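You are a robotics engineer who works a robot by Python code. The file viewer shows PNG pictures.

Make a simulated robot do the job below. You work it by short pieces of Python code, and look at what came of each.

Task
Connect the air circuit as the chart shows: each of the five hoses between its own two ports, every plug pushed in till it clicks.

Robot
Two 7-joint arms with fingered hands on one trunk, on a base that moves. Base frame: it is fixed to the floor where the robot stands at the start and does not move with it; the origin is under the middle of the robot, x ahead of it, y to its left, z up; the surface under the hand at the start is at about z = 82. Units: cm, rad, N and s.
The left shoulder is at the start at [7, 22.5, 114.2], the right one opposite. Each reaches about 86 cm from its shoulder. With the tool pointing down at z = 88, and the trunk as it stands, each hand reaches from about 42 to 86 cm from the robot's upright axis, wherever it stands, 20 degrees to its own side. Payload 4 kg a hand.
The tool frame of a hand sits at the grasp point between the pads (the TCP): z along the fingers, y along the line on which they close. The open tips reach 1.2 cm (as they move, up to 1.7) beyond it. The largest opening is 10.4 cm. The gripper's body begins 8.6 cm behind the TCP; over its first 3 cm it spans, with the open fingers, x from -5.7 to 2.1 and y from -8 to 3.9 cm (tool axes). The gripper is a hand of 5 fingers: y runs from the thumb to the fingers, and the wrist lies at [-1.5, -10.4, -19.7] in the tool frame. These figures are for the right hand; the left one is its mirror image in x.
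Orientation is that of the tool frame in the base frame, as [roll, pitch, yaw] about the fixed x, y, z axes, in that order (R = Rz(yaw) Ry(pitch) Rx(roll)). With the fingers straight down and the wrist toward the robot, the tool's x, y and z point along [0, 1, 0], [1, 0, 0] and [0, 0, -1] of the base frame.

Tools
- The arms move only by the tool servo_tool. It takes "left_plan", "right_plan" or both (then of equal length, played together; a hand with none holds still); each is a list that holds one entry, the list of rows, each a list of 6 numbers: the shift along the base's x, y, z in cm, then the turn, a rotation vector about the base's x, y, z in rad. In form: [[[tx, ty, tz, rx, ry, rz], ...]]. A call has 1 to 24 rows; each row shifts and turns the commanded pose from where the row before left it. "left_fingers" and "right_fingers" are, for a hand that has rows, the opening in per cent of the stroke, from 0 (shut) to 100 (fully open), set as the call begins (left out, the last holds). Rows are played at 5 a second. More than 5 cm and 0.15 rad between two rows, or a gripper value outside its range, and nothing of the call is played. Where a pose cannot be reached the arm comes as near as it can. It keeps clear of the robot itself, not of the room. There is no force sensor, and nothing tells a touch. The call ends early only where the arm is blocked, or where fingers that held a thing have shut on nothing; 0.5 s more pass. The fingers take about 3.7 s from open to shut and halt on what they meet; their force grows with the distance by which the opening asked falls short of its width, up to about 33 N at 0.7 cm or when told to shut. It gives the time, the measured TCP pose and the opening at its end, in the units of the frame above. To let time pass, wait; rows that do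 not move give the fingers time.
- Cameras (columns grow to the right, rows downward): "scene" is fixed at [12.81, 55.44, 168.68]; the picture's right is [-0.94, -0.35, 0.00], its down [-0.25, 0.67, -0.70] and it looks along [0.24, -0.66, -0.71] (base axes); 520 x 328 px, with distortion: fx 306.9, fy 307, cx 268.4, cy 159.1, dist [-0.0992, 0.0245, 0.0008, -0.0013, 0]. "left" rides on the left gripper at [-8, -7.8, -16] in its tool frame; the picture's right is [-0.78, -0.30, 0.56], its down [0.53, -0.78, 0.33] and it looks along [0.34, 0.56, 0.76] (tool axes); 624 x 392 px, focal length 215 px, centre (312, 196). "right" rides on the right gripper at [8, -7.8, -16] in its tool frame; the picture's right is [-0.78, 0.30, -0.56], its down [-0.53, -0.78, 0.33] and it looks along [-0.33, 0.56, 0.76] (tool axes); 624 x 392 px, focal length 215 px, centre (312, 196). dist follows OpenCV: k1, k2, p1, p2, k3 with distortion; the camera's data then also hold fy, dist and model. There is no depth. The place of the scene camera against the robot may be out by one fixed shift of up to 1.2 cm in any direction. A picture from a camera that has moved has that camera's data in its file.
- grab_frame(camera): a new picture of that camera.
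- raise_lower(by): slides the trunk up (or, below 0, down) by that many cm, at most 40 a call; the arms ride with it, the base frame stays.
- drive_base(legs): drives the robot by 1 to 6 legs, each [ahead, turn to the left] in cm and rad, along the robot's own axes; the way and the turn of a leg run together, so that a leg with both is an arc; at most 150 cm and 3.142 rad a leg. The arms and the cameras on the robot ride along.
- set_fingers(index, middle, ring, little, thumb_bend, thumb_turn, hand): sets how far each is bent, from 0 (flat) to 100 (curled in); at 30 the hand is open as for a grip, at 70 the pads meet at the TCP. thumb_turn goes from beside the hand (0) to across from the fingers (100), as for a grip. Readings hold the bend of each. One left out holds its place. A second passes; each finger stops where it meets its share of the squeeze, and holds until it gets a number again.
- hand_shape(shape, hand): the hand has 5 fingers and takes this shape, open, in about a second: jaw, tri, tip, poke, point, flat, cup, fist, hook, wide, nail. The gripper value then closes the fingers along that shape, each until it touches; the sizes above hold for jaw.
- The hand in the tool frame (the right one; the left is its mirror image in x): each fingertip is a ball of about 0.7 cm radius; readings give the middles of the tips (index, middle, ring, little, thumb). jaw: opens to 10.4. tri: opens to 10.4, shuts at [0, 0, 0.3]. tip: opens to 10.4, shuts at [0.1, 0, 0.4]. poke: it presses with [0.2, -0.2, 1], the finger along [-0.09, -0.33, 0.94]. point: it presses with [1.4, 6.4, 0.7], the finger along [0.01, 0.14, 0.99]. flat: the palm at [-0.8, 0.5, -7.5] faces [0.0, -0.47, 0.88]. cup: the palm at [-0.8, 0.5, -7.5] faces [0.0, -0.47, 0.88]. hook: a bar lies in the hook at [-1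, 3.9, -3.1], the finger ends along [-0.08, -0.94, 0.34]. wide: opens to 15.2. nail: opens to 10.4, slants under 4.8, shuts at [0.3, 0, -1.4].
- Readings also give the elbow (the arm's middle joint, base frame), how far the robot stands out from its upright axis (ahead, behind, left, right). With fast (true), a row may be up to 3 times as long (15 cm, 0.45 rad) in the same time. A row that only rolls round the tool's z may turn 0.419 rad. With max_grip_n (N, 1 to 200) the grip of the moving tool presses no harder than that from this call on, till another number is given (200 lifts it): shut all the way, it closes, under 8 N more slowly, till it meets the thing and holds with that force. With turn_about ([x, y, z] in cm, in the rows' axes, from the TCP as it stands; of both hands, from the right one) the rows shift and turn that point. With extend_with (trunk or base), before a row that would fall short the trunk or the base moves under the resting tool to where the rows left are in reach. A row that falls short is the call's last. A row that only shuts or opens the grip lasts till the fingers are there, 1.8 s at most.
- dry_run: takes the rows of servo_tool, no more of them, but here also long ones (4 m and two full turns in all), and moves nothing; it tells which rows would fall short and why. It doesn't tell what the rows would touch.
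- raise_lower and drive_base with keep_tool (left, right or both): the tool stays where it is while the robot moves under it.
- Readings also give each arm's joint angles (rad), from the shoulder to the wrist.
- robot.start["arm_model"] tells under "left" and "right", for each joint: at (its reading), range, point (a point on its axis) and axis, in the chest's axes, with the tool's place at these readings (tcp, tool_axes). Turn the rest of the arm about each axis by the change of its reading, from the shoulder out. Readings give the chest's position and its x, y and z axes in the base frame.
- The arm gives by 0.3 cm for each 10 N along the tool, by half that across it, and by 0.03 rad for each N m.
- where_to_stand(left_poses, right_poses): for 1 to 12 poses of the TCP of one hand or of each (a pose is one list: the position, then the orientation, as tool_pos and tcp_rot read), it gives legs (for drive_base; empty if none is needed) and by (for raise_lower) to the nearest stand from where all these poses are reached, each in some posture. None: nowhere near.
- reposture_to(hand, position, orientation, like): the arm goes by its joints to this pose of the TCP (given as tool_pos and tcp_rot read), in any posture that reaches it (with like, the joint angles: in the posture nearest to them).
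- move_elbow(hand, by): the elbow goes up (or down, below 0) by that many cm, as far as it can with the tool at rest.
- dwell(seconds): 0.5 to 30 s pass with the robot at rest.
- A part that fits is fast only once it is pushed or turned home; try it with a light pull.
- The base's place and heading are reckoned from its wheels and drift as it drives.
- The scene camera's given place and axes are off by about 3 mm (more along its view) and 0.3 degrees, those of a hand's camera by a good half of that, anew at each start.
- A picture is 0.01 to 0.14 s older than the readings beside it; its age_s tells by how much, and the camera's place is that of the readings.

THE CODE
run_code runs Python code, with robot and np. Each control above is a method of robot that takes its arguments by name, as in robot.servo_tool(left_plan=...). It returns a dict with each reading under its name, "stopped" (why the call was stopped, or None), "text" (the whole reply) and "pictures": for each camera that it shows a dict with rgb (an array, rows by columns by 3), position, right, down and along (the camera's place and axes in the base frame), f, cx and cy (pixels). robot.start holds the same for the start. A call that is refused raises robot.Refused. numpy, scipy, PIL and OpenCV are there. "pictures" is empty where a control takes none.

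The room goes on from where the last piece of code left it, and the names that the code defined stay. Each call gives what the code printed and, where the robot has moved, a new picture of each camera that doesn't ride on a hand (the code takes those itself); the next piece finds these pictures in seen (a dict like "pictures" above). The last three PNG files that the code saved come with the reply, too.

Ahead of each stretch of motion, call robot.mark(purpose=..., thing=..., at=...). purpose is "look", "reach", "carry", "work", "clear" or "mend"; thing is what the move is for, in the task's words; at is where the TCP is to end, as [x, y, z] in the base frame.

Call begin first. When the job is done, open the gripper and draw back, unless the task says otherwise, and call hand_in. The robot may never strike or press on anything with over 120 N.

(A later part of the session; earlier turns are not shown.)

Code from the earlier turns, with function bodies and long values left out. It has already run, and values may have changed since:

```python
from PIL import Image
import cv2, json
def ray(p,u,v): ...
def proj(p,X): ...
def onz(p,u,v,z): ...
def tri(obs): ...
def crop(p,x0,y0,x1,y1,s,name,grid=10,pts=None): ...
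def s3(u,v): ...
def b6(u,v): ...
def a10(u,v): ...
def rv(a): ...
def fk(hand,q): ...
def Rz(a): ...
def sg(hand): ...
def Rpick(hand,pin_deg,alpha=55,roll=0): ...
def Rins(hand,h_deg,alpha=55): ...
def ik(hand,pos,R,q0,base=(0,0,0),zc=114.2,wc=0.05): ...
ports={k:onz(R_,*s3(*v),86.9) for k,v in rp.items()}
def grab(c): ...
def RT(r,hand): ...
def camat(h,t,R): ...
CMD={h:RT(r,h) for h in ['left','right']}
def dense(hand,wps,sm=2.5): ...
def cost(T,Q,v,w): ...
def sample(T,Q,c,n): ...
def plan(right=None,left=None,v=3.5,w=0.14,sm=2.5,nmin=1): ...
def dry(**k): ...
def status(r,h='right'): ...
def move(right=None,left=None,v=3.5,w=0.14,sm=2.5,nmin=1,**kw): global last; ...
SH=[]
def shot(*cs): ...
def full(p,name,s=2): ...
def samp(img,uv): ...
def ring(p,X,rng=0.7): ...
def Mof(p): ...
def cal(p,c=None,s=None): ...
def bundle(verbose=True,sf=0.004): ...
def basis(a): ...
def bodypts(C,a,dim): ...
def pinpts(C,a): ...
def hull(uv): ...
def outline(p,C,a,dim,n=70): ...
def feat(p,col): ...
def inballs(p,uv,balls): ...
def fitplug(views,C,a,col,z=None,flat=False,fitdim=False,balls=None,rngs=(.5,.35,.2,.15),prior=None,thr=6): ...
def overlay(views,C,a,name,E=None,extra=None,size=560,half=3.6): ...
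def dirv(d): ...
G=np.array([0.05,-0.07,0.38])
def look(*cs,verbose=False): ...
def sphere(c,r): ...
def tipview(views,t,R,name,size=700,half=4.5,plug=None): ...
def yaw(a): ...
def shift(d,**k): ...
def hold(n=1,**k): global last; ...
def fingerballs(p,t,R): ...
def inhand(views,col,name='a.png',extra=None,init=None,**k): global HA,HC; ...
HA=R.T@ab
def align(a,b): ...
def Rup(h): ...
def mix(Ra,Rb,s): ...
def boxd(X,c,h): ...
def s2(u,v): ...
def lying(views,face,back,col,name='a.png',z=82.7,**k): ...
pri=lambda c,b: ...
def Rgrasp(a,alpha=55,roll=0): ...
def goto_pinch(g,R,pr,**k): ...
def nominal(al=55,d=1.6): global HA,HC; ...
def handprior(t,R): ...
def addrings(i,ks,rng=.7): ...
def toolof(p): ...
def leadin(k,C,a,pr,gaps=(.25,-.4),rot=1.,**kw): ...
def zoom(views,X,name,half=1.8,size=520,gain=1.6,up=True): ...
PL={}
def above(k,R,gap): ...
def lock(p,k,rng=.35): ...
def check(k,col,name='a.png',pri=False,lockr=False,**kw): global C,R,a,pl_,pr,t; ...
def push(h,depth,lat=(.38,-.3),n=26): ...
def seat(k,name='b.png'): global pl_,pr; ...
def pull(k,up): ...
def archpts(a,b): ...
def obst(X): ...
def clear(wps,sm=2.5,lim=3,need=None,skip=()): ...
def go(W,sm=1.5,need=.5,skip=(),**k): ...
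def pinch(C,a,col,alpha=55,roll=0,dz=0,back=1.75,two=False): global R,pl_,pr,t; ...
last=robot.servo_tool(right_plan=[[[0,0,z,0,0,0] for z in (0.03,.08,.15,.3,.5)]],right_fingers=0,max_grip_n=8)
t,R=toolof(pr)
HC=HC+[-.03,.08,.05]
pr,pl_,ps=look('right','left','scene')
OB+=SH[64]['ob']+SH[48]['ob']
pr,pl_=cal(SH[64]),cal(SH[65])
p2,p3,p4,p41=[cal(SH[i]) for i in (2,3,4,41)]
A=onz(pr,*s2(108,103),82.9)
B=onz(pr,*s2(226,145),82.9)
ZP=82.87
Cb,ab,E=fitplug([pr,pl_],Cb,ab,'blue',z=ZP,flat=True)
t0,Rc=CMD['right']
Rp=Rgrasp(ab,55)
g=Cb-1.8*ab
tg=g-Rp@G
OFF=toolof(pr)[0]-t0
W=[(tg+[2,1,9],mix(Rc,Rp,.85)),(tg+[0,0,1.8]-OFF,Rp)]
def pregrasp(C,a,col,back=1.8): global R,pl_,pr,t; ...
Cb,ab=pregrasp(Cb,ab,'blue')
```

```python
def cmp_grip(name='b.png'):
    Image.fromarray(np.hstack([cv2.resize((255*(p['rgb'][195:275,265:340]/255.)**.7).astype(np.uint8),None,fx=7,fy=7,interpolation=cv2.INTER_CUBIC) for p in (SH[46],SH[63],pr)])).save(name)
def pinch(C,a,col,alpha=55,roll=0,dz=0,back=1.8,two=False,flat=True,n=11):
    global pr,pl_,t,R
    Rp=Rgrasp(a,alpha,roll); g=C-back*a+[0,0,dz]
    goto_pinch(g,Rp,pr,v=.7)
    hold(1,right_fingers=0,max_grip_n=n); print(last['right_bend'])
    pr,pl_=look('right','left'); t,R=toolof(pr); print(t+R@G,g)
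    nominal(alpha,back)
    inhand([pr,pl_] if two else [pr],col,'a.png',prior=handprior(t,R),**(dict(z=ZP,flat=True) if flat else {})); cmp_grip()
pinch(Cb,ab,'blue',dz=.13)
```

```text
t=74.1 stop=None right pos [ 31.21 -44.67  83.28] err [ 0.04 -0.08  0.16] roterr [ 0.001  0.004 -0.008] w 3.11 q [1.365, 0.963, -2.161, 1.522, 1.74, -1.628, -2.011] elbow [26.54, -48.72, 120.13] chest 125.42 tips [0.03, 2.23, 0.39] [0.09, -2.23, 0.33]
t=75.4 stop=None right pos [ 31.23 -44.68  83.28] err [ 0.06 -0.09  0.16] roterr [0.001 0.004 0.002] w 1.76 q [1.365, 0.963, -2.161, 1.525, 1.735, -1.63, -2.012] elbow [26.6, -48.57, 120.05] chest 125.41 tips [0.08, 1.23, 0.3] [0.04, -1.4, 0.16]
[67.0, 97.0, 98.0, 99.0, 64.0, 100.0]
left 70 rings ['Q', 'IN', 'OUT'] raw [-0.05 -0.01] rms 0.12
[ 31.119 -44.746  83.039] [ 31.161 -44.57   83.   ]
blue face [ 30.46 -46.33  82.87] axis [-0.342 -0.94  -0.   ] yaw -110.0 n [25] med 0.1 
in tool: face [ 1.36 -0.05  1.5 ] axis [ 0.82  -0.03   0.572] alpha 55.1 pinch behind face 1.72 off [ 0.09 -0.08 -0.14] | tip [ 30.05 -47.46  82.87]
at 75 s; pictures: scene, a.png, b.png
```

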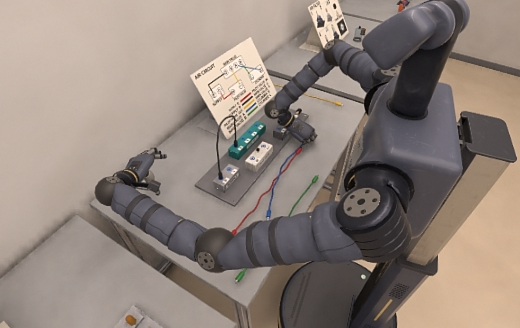

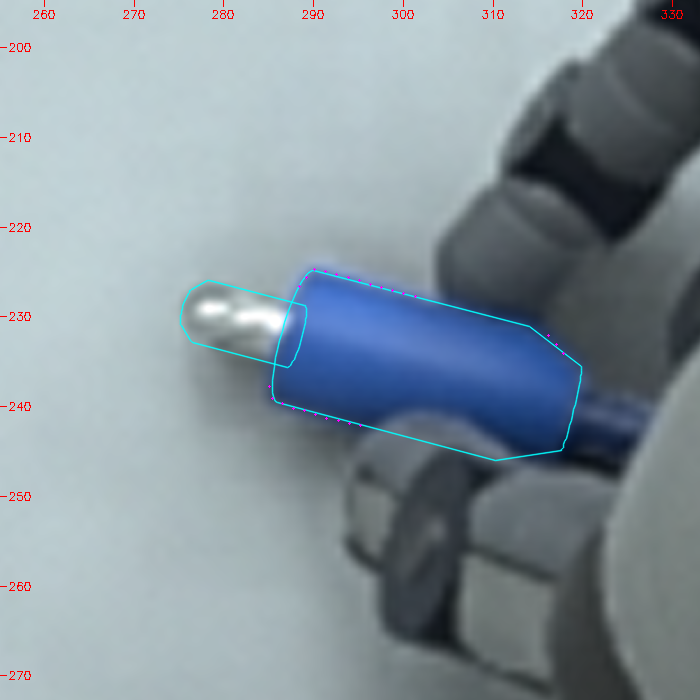

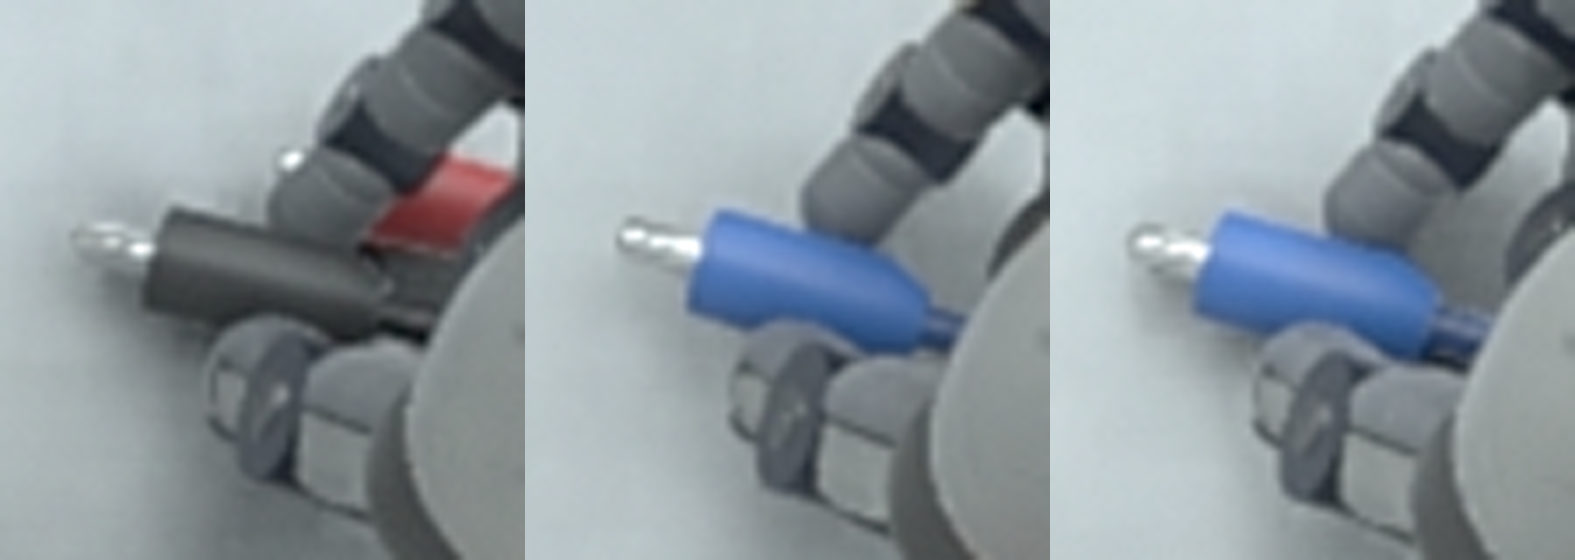

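```python
hold(3,right_fingers=0,max_grip_n=20); print(last['right_bend'],last['right_fingertips'])
pr,pl_=look('right','left'); t,R=toolof(pr); print(t+R@G)
inhand([pr],'blue','a.png',prior=handprior(t,R),z=ZP,flat=True); cmp_grip(); zoom([pl_],t+R@G,'c.png',4,700)
```

```text
t=76.4 stop=None right pos [ 31.23 -44.66  83.31] err [ 0.06 -0.07  0.19] roterr [0.001 0.004 0.002] w 1.47 q [1.365, 0.963, -2.161, 1.525, 1.735, -1.63, -2.012] elbow [26.6, -48.57, 120.05] chest 125.41 tips [0.13, 1.11, 0.18] [0.12, -1.27, 0.16]
[67.0, 100.0, 100.0, 100.0, 65.0, 100.0] [[0.13, 1.11, 0.18], [-0.82, -0.21, -5.92], [-2.56, -0.5, -6.46], [-3.72, -0.58, -6.99], [0.12, -1.27, 0.16]]
left 72 rings ['Q', 'IN'] raw [ 0.19 -0.04] rms 0.03
[ 31.118 -44.725  83.079]
blue face [ 30.44 -46.33  82.87] axis [-0.343 -0.939 -0.   ] yaw -110.1 n [23] med 0.1 
in tool: face [ 1.36 -0.03  1.55] axis [ 0.82  -0.029  0.572] alpha 55.1 pinch behind face 1.74 off [ 0.12 -0.09 -0.17] | tip [ 30.03 -47.46  82.87]
at 76 s; pictures: scene, a.png, b.png, c.png
```

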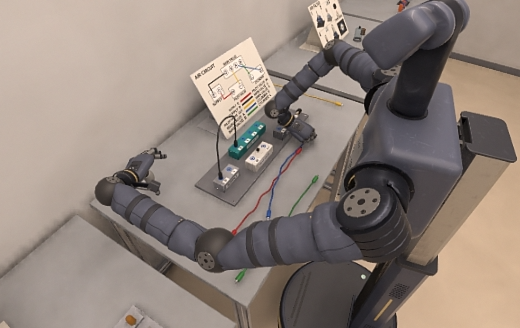

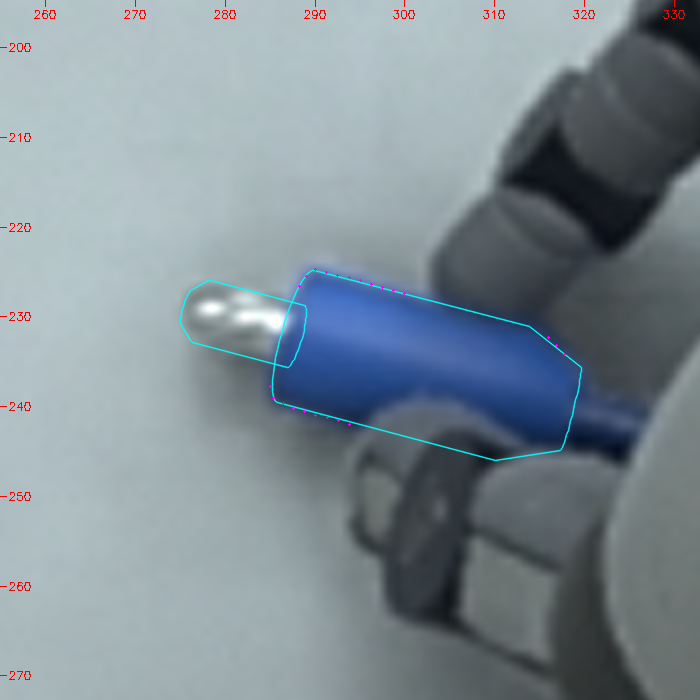

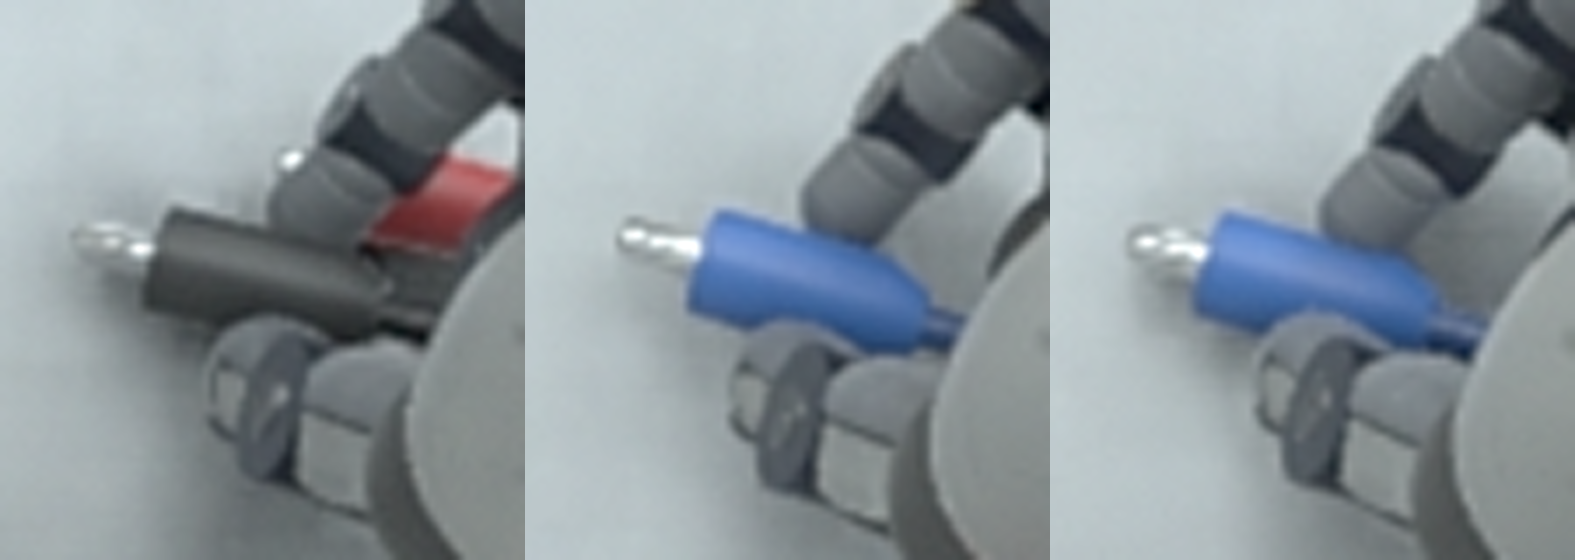

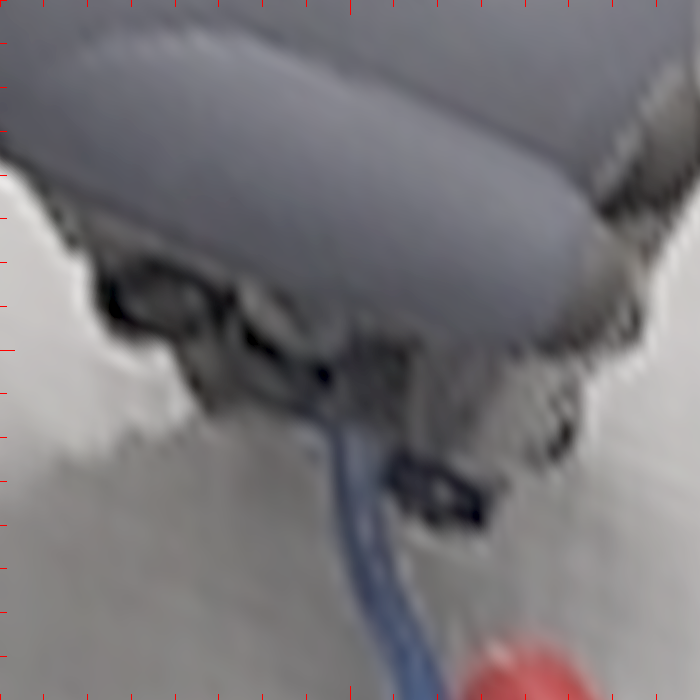

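```python
def track(col):
    global pr,pl_,t,R
    pr,pl_=look('right','left'); t,R=toolof(pr); hc,ha=HC.copy(),HA.copy(); n=np.cross(ha,[0,1,0])
    pri=lambda c,b:np.array([(R.T@(c-t)-hc)@n/.005]*4+[(R.T@b)@n/.003]*4)
    C,a,E=fitplug([pr],t+R@hc,R@ha,col,balls=[fingerballs(pr,t,R)],prior=pri)
    print('image: face',proj(pr,C).round(2),'mid',proj(pr,C-1.2*a).round(2)); return C,a
track('blue')
Ri=Rup(12); t0,Rc=CMD['right']; Rc0=Rc
robot.mark(purpose='carry',thing='blue hose plug to main valve A',at=(ports['A']+[-.3,0,3.8]).tolist())
W=[(t0+[0,.3,1.5],Rc),(t0+[2,3,4],mix(Rc,Ri,.3))]
clear(W,sm=1,need=.3)
move(right=W,sm=1,v=1.5,w=.12,right_fingers=0,max_grip_n=14); print(last['right_bend'])
C,a=track('blue'); cmp_grip(); tipview([pr,pl_],t,R,'a.png',plug=(C,a))
```

```text
left 74 rings ['Q', 'IN'] raw [ 0.1  -0.02] rms 0.07
blue face [ 30.44 -46.33  82.87] axis [-0.34 -0.94 -0.  ] yaw -109.9 n [23] med 0.08 
image: face [287.83 232.14] mid [300.06 235.32]
clearance {'table': (0.1, 'tips', 0.0), 'cyl': (2.1, 'cuff', 0.0)}
t=78.3 stop=None right pos [ 33.21 -41.5   87.08] err [ 0.04  0.09 -0.04] roterr [ 0.003  0.004 -0.   ] w 1.36 q [1.459, 1.306, -1.997, 1.773, 1.824, -1.391, -2.049] elbow [17.28, -53.8, 123.09] chest 125.41 tips [0.13, 1.11, 0.18] [0.04, -1.15, 0.13]
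[67.0, 100.0, 100.0, 100.0, 65.0, 100.0]
left 76 rings ['Q', 'IN'] raw [-0.03  0.02] rms 0.11
blue face [ 32.52 -42.8   85.8 ] axis [-0.459 -0.777 -0.431] yaw -120.6 n [25] med 0.07 
image: face [287.79 232.76] mid [300.09 235.82]
at 79 s; pictures: scene, b.png, a.png
```

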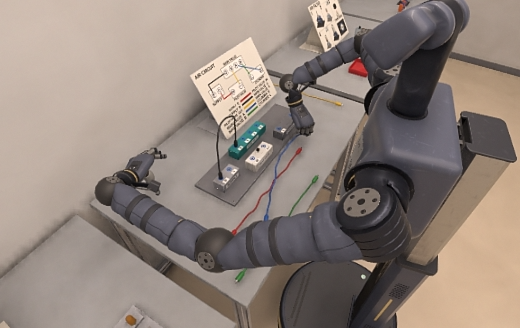

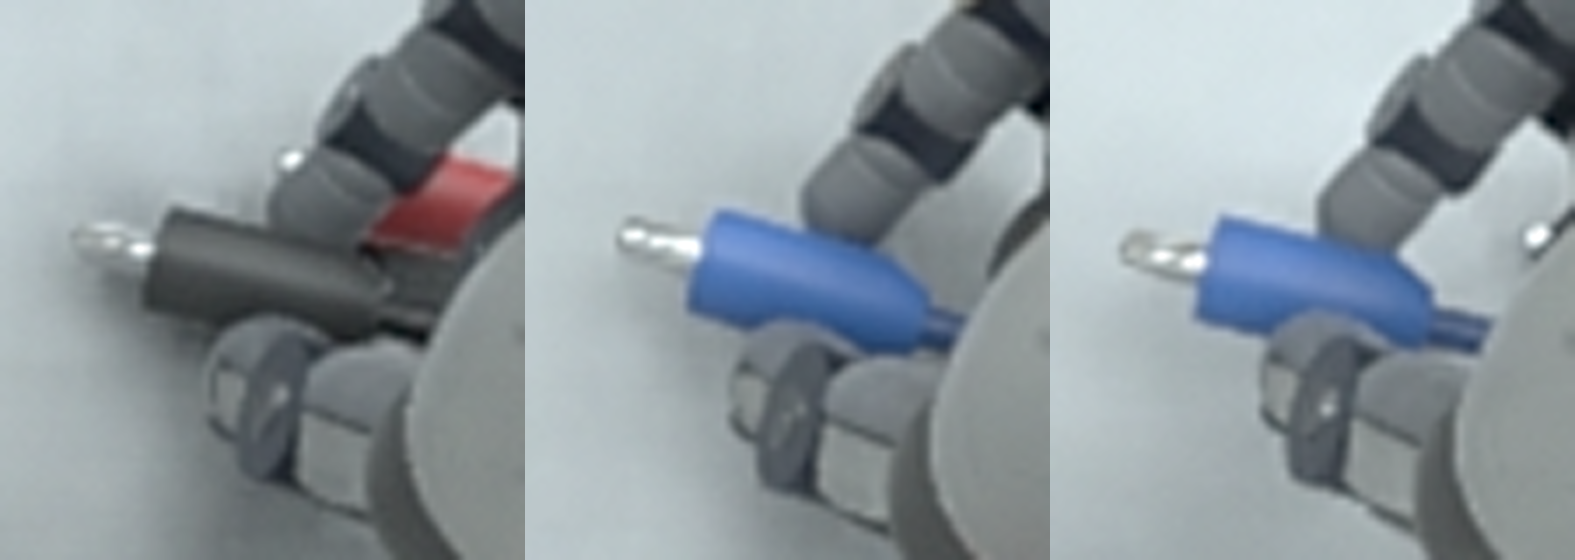

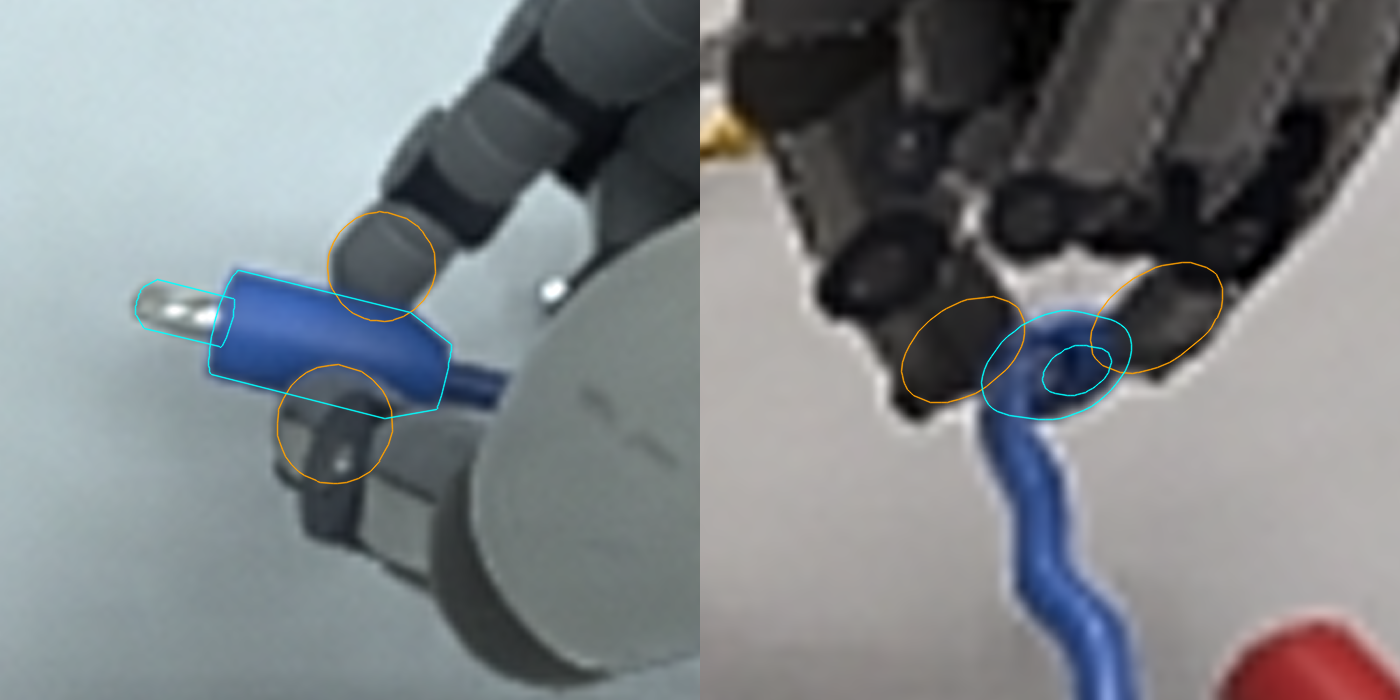

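```python
inhand([pr,pl_],'blue','a.png'); zoom([pl_,cal(SH[47])][:1],t+R@G,'b.png',2.8,700,gain=1.8)
pl_old=pl_
C,a=track('blue'); zoom([pl_old,pl_],t+R@G,'b.png',2.8,700,gain=1.8)
```

```text
blue face [ 32.52 -42.83  85.87] axis [-0.464 -0.797 -0.386] yaw -120.2 n [25, 26] med 0.1 
in tool: face [ 1.38 -0.12  1.48] axis [ 0.845 -0.059  0.532] alpha 57.8 pinch behind face 1.71 off [ 0.12 -0.05 -0.19] | tip [ 31.96 -43.79  85.4 ]
left 78 rings ['Q', 'IN'] raw [ 0.18 -0.02] rms 0.07
blue face [ 32.5  -42.87  85.86] axis [-0.46  -0.8   -0.384] yaw -119.9 n [25] med 0.05 
image: face [287.48 232.9 ] mid [299.91 235.99]
at 79 s; pictures: a.png, b.png
```

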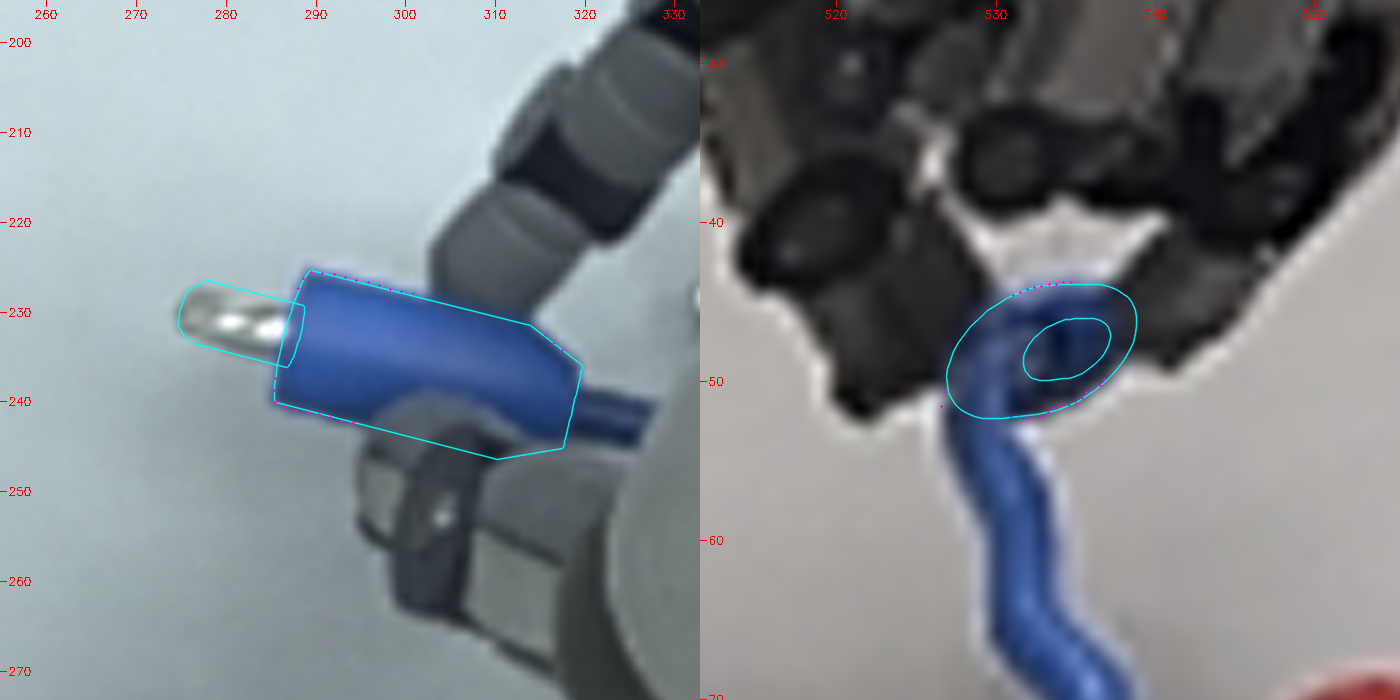

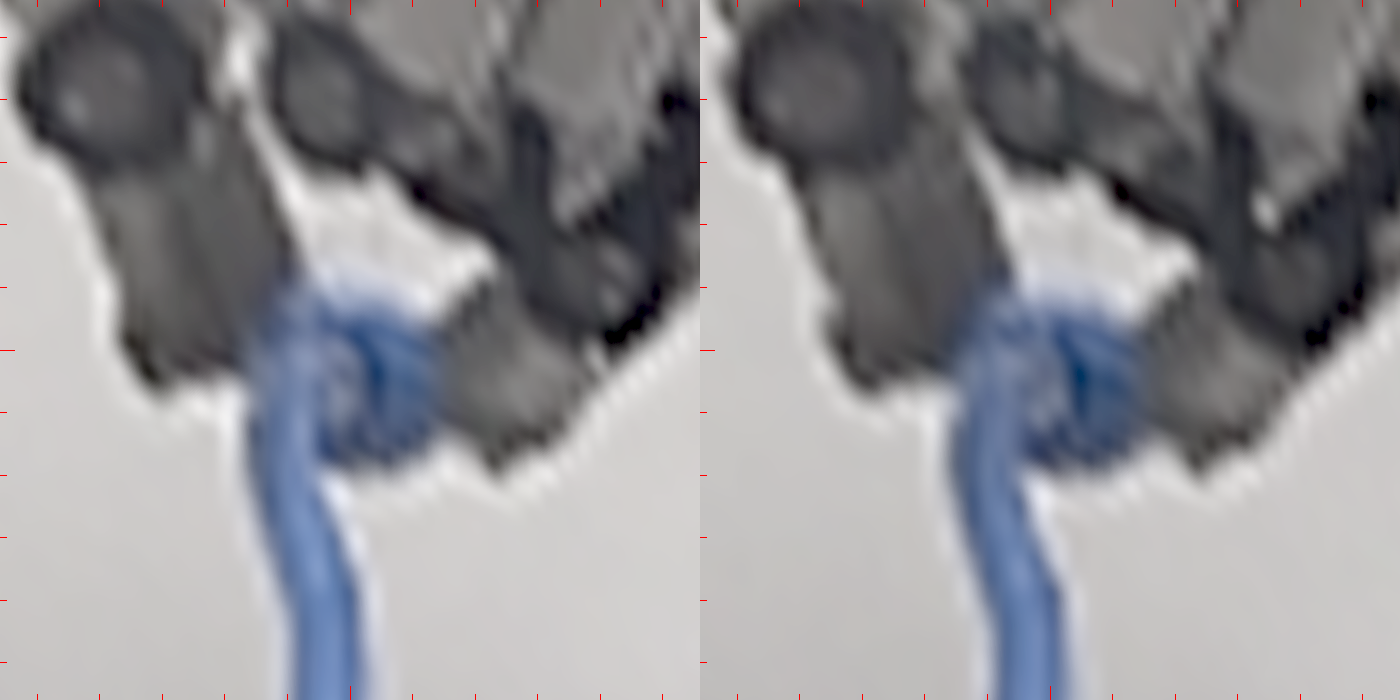

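```python
robot.mark(purpose='mend',thing='regrip the blue hose plug',at=t0.tolist())
move(right=[(t0+[.3,.6,1.3],Rc0),(t0+[.3,.6,.03],Rc0)],sm=.6,v=1.5,w=.14)
hold(1,right_fingers=18)
pr,pl_=look('right','left'); t,R=toolof(pr)
Cb,ab=pregrasp(Cb+[.3,.55,0],ab,'blue'); cmp_grip()
```

```text
t=81.2 stop=None right pos [ 31.47 -43.97  83.35] err [0.   0.02 0.2 ] roterr [-0.001  0.005  0.002] w 1.0 q [1.36, 0.951, -2.15, 1.524, 1.74, -1.637, -2.002] elbow [26.87, -48.59, 120.01] chest 125.41 tips [0.07, 1.13, 0.44] [0.17, -1.16, 0.27]
t=82.2 stop=None right pos [ 31.49 -43.96  83.14] err [ 0.02  0.03 -0.01] roterr [ 0.001  0.003 -0.002] w 1.6 q [1.358, 0.951, -2.149, 1.52, 1.74, -1.634, -2.002] elbow [26.87, -48.59, 120.01] chest 125.4 tips [0.09, 1.5, 0.46] [0.13, -1.51, 0.33]
left 80 rings ['Q', 'IN', 'OUT'] raw [ 0.05 -0.02] rms 0.17
left 82 rings ['Q', 'IN', 'OUT'] raw [ 0.09 -0.02] rms 0.11
blue face [ 30.85 -45.78  82.87] axis [-0.338 -0.941  0.   ] yaw -109.7 n [28] med 0.06 
pinch [ 31.529 -44.077  82.94 ] goal [ 31.456 -44.084  82.87 ]
at 82 s; pictures: scene, a.png, b.png
```

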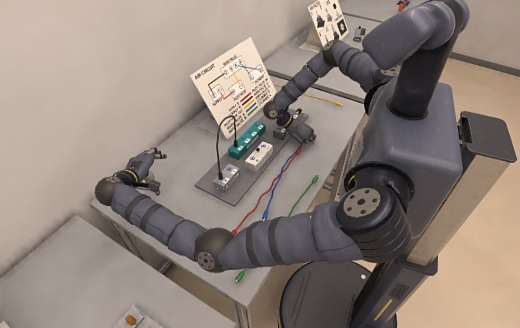

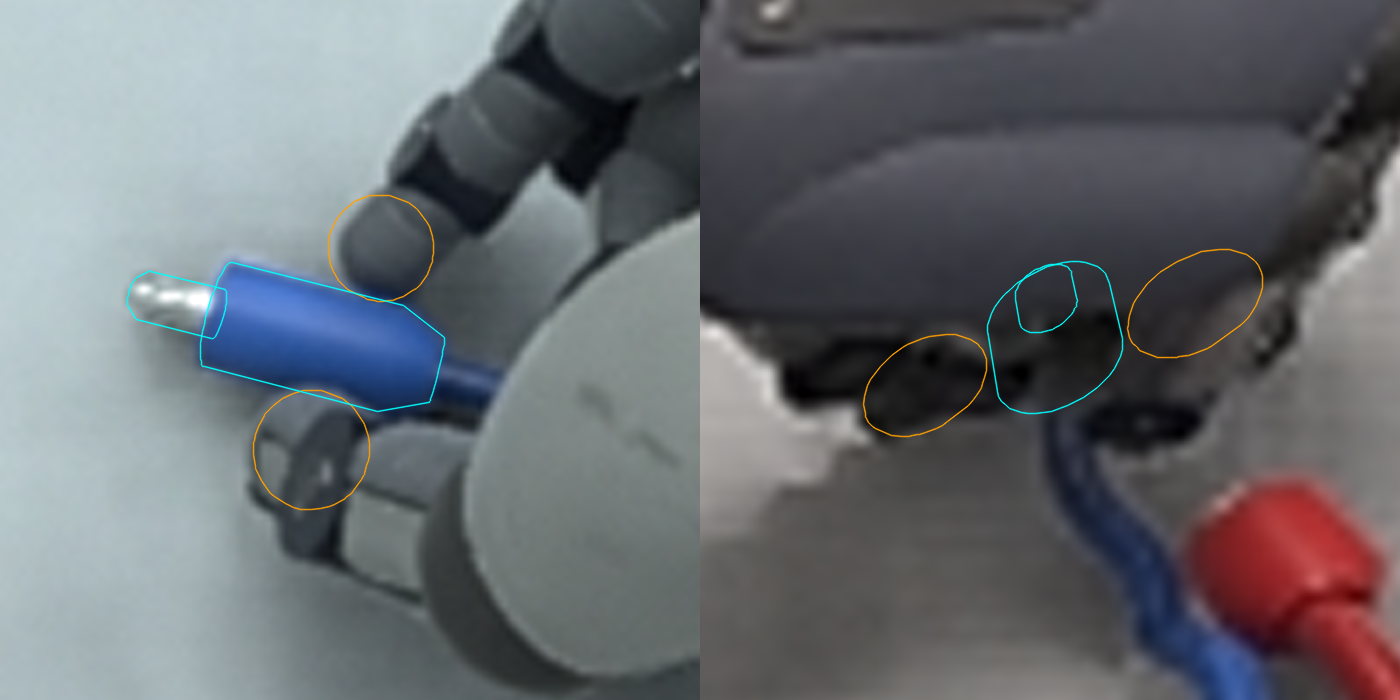

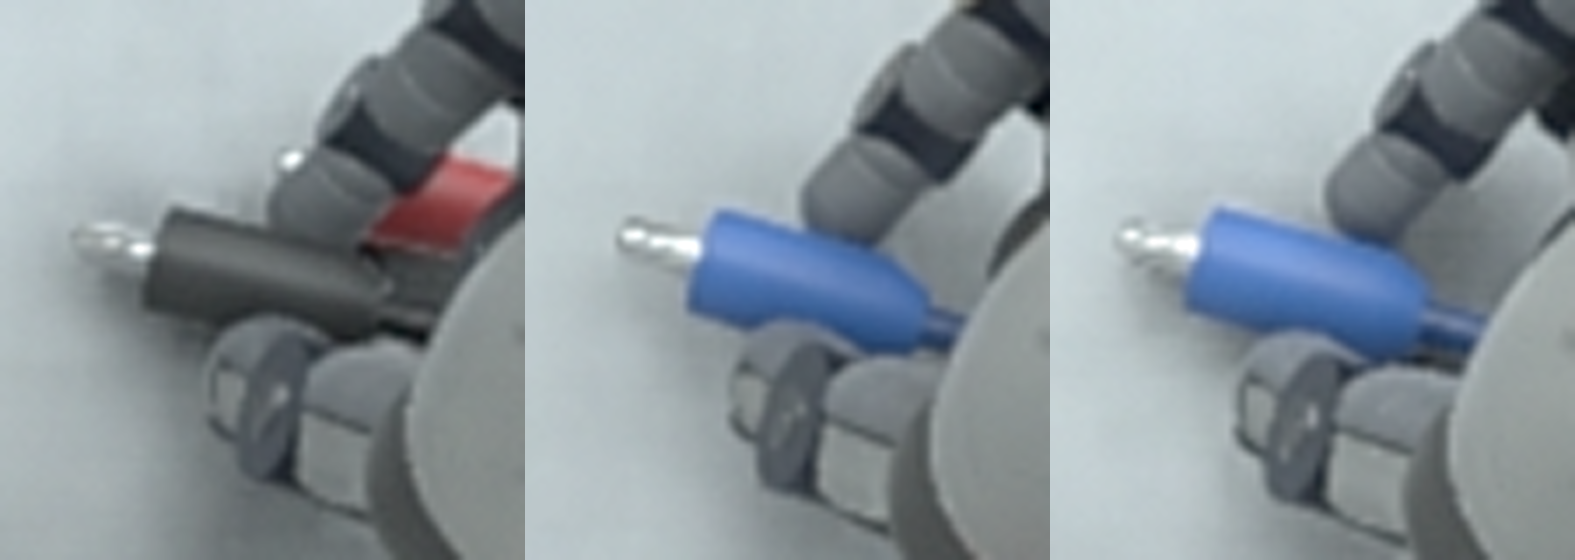

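```python
last=robot.servo_tool(right_plan=[[[-.02,-.05,-.06,0,0,0],[0]*6,[0]*6]],right_fingers=0,max_grip_n=9)
CMD['right']=(CMD['right'][0]+[-.02,-.05,-.06],CMD['right'][1]); status(last); print(last['right_bend'])
pr,pl_=look('right','left'); t,R=toolof(pr); print(t+R@G); nominal(55,1.8)
C,a,t,R=inhand([pr],'blue','a.png',prior=handprior(t,R),z=ZP,flat=True); cmp_grip(); print('image: face',proj(pr,C).round(2),'mid',proj(pr,C-1.2*a).round(2))
```

```text
t=83.7 stop=None right pos [ 31.54 -43.96  83.11] err [0.09 0.08 0.02] roterr [ 0.     0.001 -0.001] w 1.19 q [1.358, 0.949, -2.149, 1.518, 1.738, -1.634, -2.002] elbow [26.8, -48.61, 119.47] chest 125.4 tips [0.1, 1.2, 0.29] [0.16, -1.16, 0.25]
[66.0, 98.0, 100.0, 100.0, 66.0, 100.0]
left 84 rings ['Q', 'IN'] raw [0.11 0.01] rms 0.02
[ 31.583 -44.089  82.908]
blue face [ 30.88 -45.76  82.87] axis [-0.341 -0.94  -0.   ] yaw -109.9 n [23] med 0.04 
in tool: face [ 1.52 -0.04  1.45] axis [ 0.819 -0.034  0.573] alpha 55.0 pinch behind face 1.81 off [ 0.02 -0.09 -0.03] | tip [ 30.47 -46.89  82.87]
image: face [286.95 231.2 ] mid [299.26 234.37]
at 84 s; pictures: scene, a.png, b.png
```

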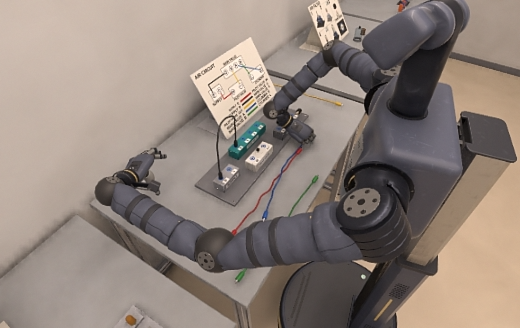

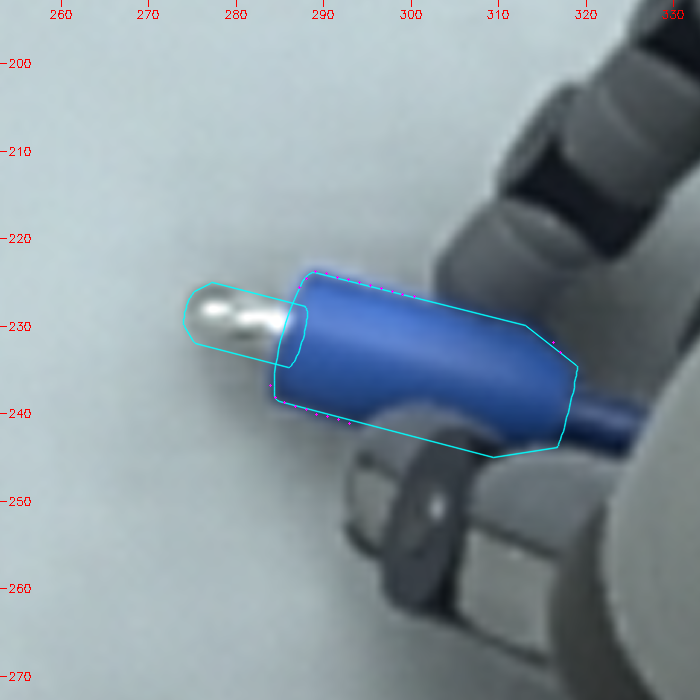

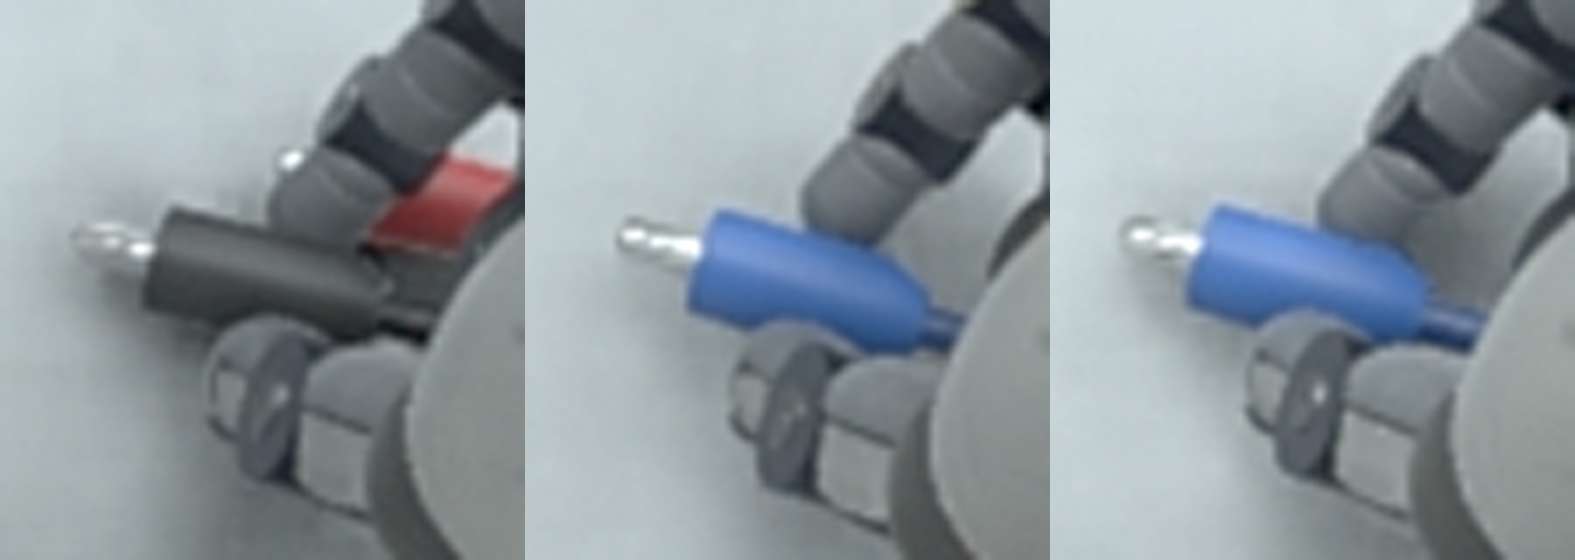

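```python
def outoff():
    n=np.cross(HA,[0,1,0]); n/=np.linalg.norm(n); return float((HC-G)@n)
Ri=Rup(12); t0,Rc=CMD['right']; Rc0=Rc
robot.mark(purpose='carry',thing='blue hose plug to main valve A',at=(ports['A']+[-.3,0,3.8]).tolist())
move(right=[(t0+[0,.3,1.5],Rc),(t0+[2,2.5,4.2],mix(Rc,Ri,.3))],sm=1,v=2,w=.14)
C,a=track('blue'); inhand([pr,pl_],'blue','a.png'); zoom([pl_old,pl_],t+R@G,'b.png',2.8,700,gain=1.8); print('outward',outoff())
if outoff()<.12:
    Ri=Rup(12); t0,Rc=CMD['right']
    W=[([38,-39.5,93.5],mix(Rc,Ri,.25)),([47,-36,95.5],mix(Rc,Ri,.65)),(above('A',Ri,3.5)+[-1.5,0,0],mix(Rc,Ri,.97)),(above('A',Ri,.8),Ri)]
    go(W,sm=1.5)
    check('A','blue',lockr=True); print('outward',outoff()); ps=look('scene'); crop(ps,190,80,340,290,6,'c.png')
```

```text
t=85.4 stop=None right pos [ 33.51 -41.37  87.17] err [ 0.06  0.17 -0.12] roterr [0.003 0.002 0.004] w 1.04 q [1.454, 1.3, -1.983, 1.766, 1.826, -1.398, -2.051] elbow [17.49, -53.78, 123.37] chest 125.4 tips [0.12, 1.11, 0.48] [0.23, -1.11, 0.14]
left 86 rings ['Q', 'IN'] raw [-0.11  0.15] rms 0.12
blue face [ 32.67 -42.92  86.2 ] axis [-0.574 -0.68  -0.456] yaw -130.2 n [25] med 0.06 
image: face [286.58 230.96] mid [298.2  235.75]
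blue face [ 32.67 -43.17  86.82] axis [-0.593 -0.753 -0.285] yaw -128.3 n [25, 12] med 0.14 
in tool: face [ 1.83 -0.28  0.92] axis [0.907 0.053 0.417] alpha 65.3 pinch behind face 1.83 off [-0.12  0.31  0.22] | tip [ 31.96 -44.07  86.48]
outward -0.2503666292718665
clearance {'cyl': (2.3, 'cam', 0.97)}
rows 12 every row is in reach
right fingertips at the last pose, as now bent (base frame): [[54.5, -32.4, 90.9], [50.4, -34.3, 94.2], [50.3, -34.5, 96.0], [50.3, -34.5, 97.3], [54.8, -33.9, 91.2]]
time_s: 86.3
left_tool_pos: [67.43, 7.03, 98.18]
left_tcp_rot: [2.695, 0.129, 0.27]
left_gripper_width: 10.36
left_shape: jaw
left_bend: [30.0, 30.0, 30.0, 30.0, 30.0, 97.0]
left_fingertips: [[-0.61, 5.8, 0.32], [1.1, 5.87, 0.4], [2.78, 6.07, -0.03], [4.32, 5.72, -1.86], [-0.01, -5.88, 0.14]]
left_joint angles: [0.986, 0.218, -0.433, 0.798, 1.52, -1.328, -1.145]
left_elbow: [35.06, 28.76, 109.04]
right_tool_pos: [33.51, -41.53, 87.24]
right_tcp_rot: [-2.98, -0.146, -2.255]
right_gripper_width: 0.0
right_shape: tip
right_bend: [69.0, 93.0, 95.0, 96.0, 70.0, 100.0]
right_fingertips: [[0.1, 0.6, 0.44], [-0.87, -0.41, -4.66], [-2.48, -0.76, -5.44], [-3.67, -0.81, -6.29], [-0.04, -0.56, 0.31]]
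right_joint angles: [1.454, 1.302, -1.983, 1.766, 1.826, -1.398, -2.049]
right_elbow: [17.49, -53.78, 123.37]
right joints allow a turn about the tool's z of: [1.745, -1.92]
trunk travel left (down, up): [-74.8, 19.2]
robot x, y, heading: [-0.34, 0.15, -0.002]
stands out: [74.2, 27.0, 35.6, 60.7]
chest position: [0.09, 0.05, 125.4]
chest axes: [[1.0, 0.0, -0.0001], [0.0, 1.0, 0.0002], [0.0001, -0.0002, 1.0]]
stopped in row 1 (right hand): the held thing left the tool; the commanded pose is now the measured one
Traceback (most recent call last):
  File "code55", line 11, in <module>
    go(W,sm=1.5)
    ~~^^^^^^^^^^
  File "code39", line 19, in go
    clear(W,sm=sm,need=need,skip=skip); o=dry(right=W,sm=sm); assert o['text'].startswith('every'); move(right=W,sm=sm,**k)
                                                                                                    ~~~~^^^^^^^^^^^^^^^^^^^
  File "code7", line 53, in move
    print(last['text']); raise RuntimeError('stopped: '+str(last['stopped']))
                         ^^^^^^^^^^^^^^^^^^^^^^^^^^^^^^^^^^^^^^^^^^^^^^^^^^^^
RuntimeError: stopped: stopped in row 1 (right hand): the held thing left the tool; the commanded pose is now the measured one
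at 86 s; pictures: scene, a.png, b.png
```

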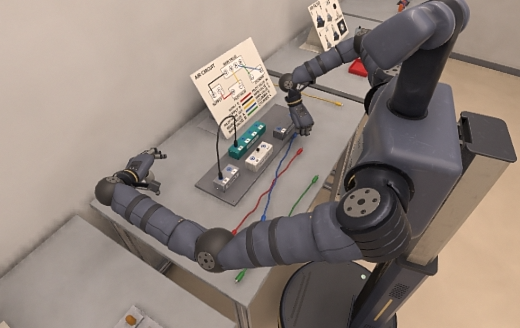

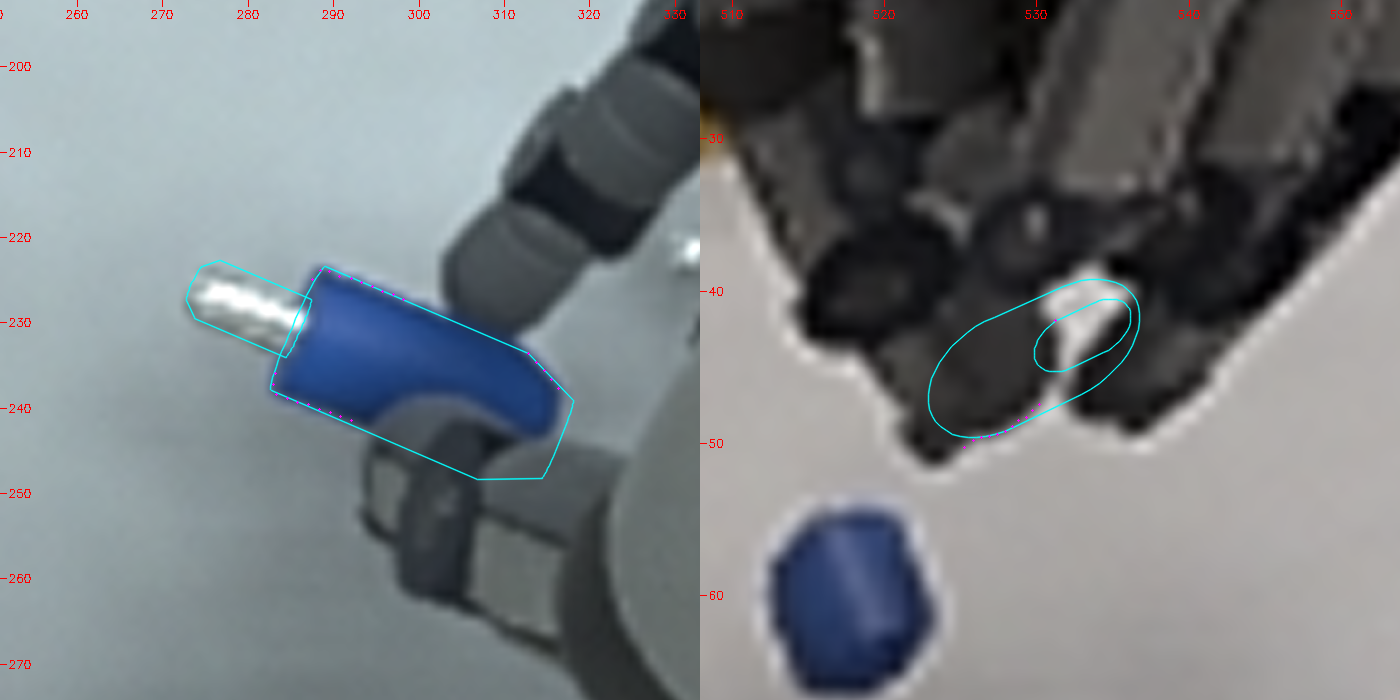

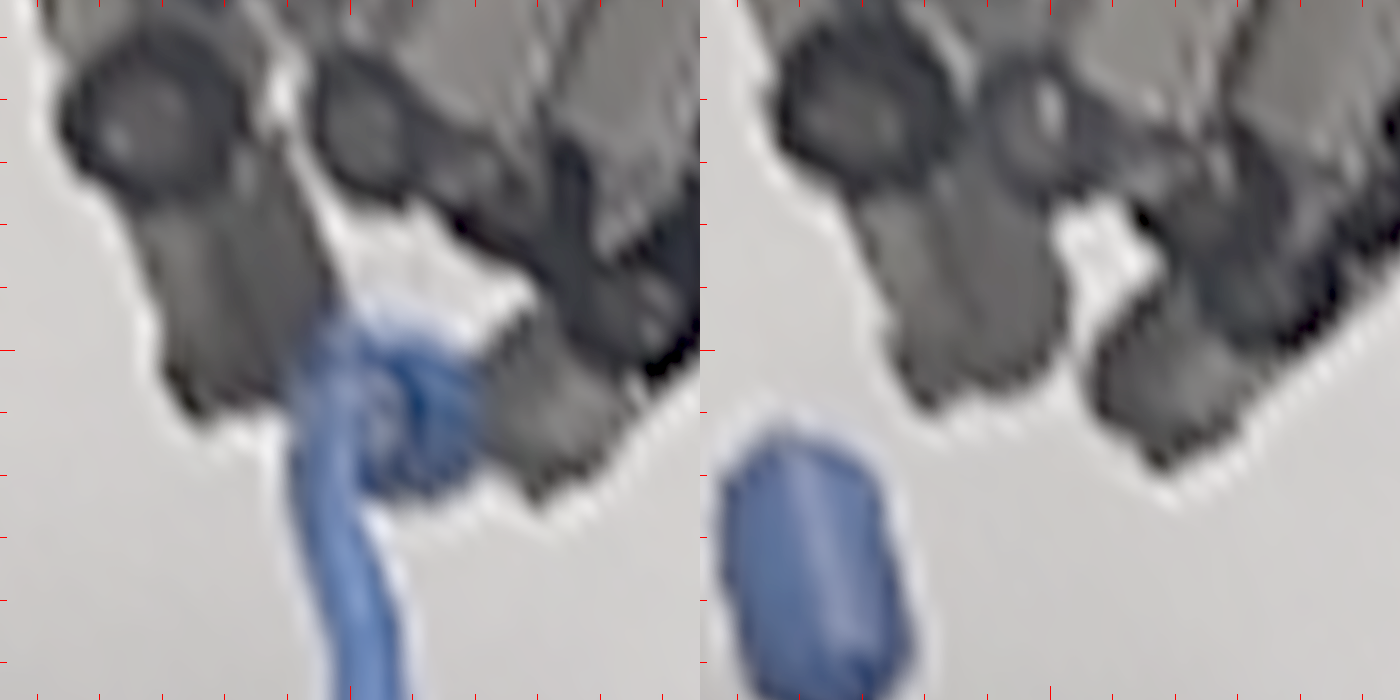

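```python
pr,pl_,ps=look('right','left','scene'); full(pr,'a.png'); crop(pl_,440,10,624,160,6,'b.png',grid=20)
Image.fromarray(np.vstack([np.hstack([cv2.resize((255*(SH[i]['rgb'][195:275,265:340]/255.)**.7).astype(np.uint8),None,fx=5,fy=5,interpolation=cv2.INTER_CUBIC) for i in row]) for row in ((69,71,75,77),(81,83,85,48))])).save('c.png')
```

```text
left 88 rings ['Q', 'IN', 'OUT'] raw [ 0.07 -0.02] rms 0.09
at 86 s; pictures: a.png, b.png, c.png
```

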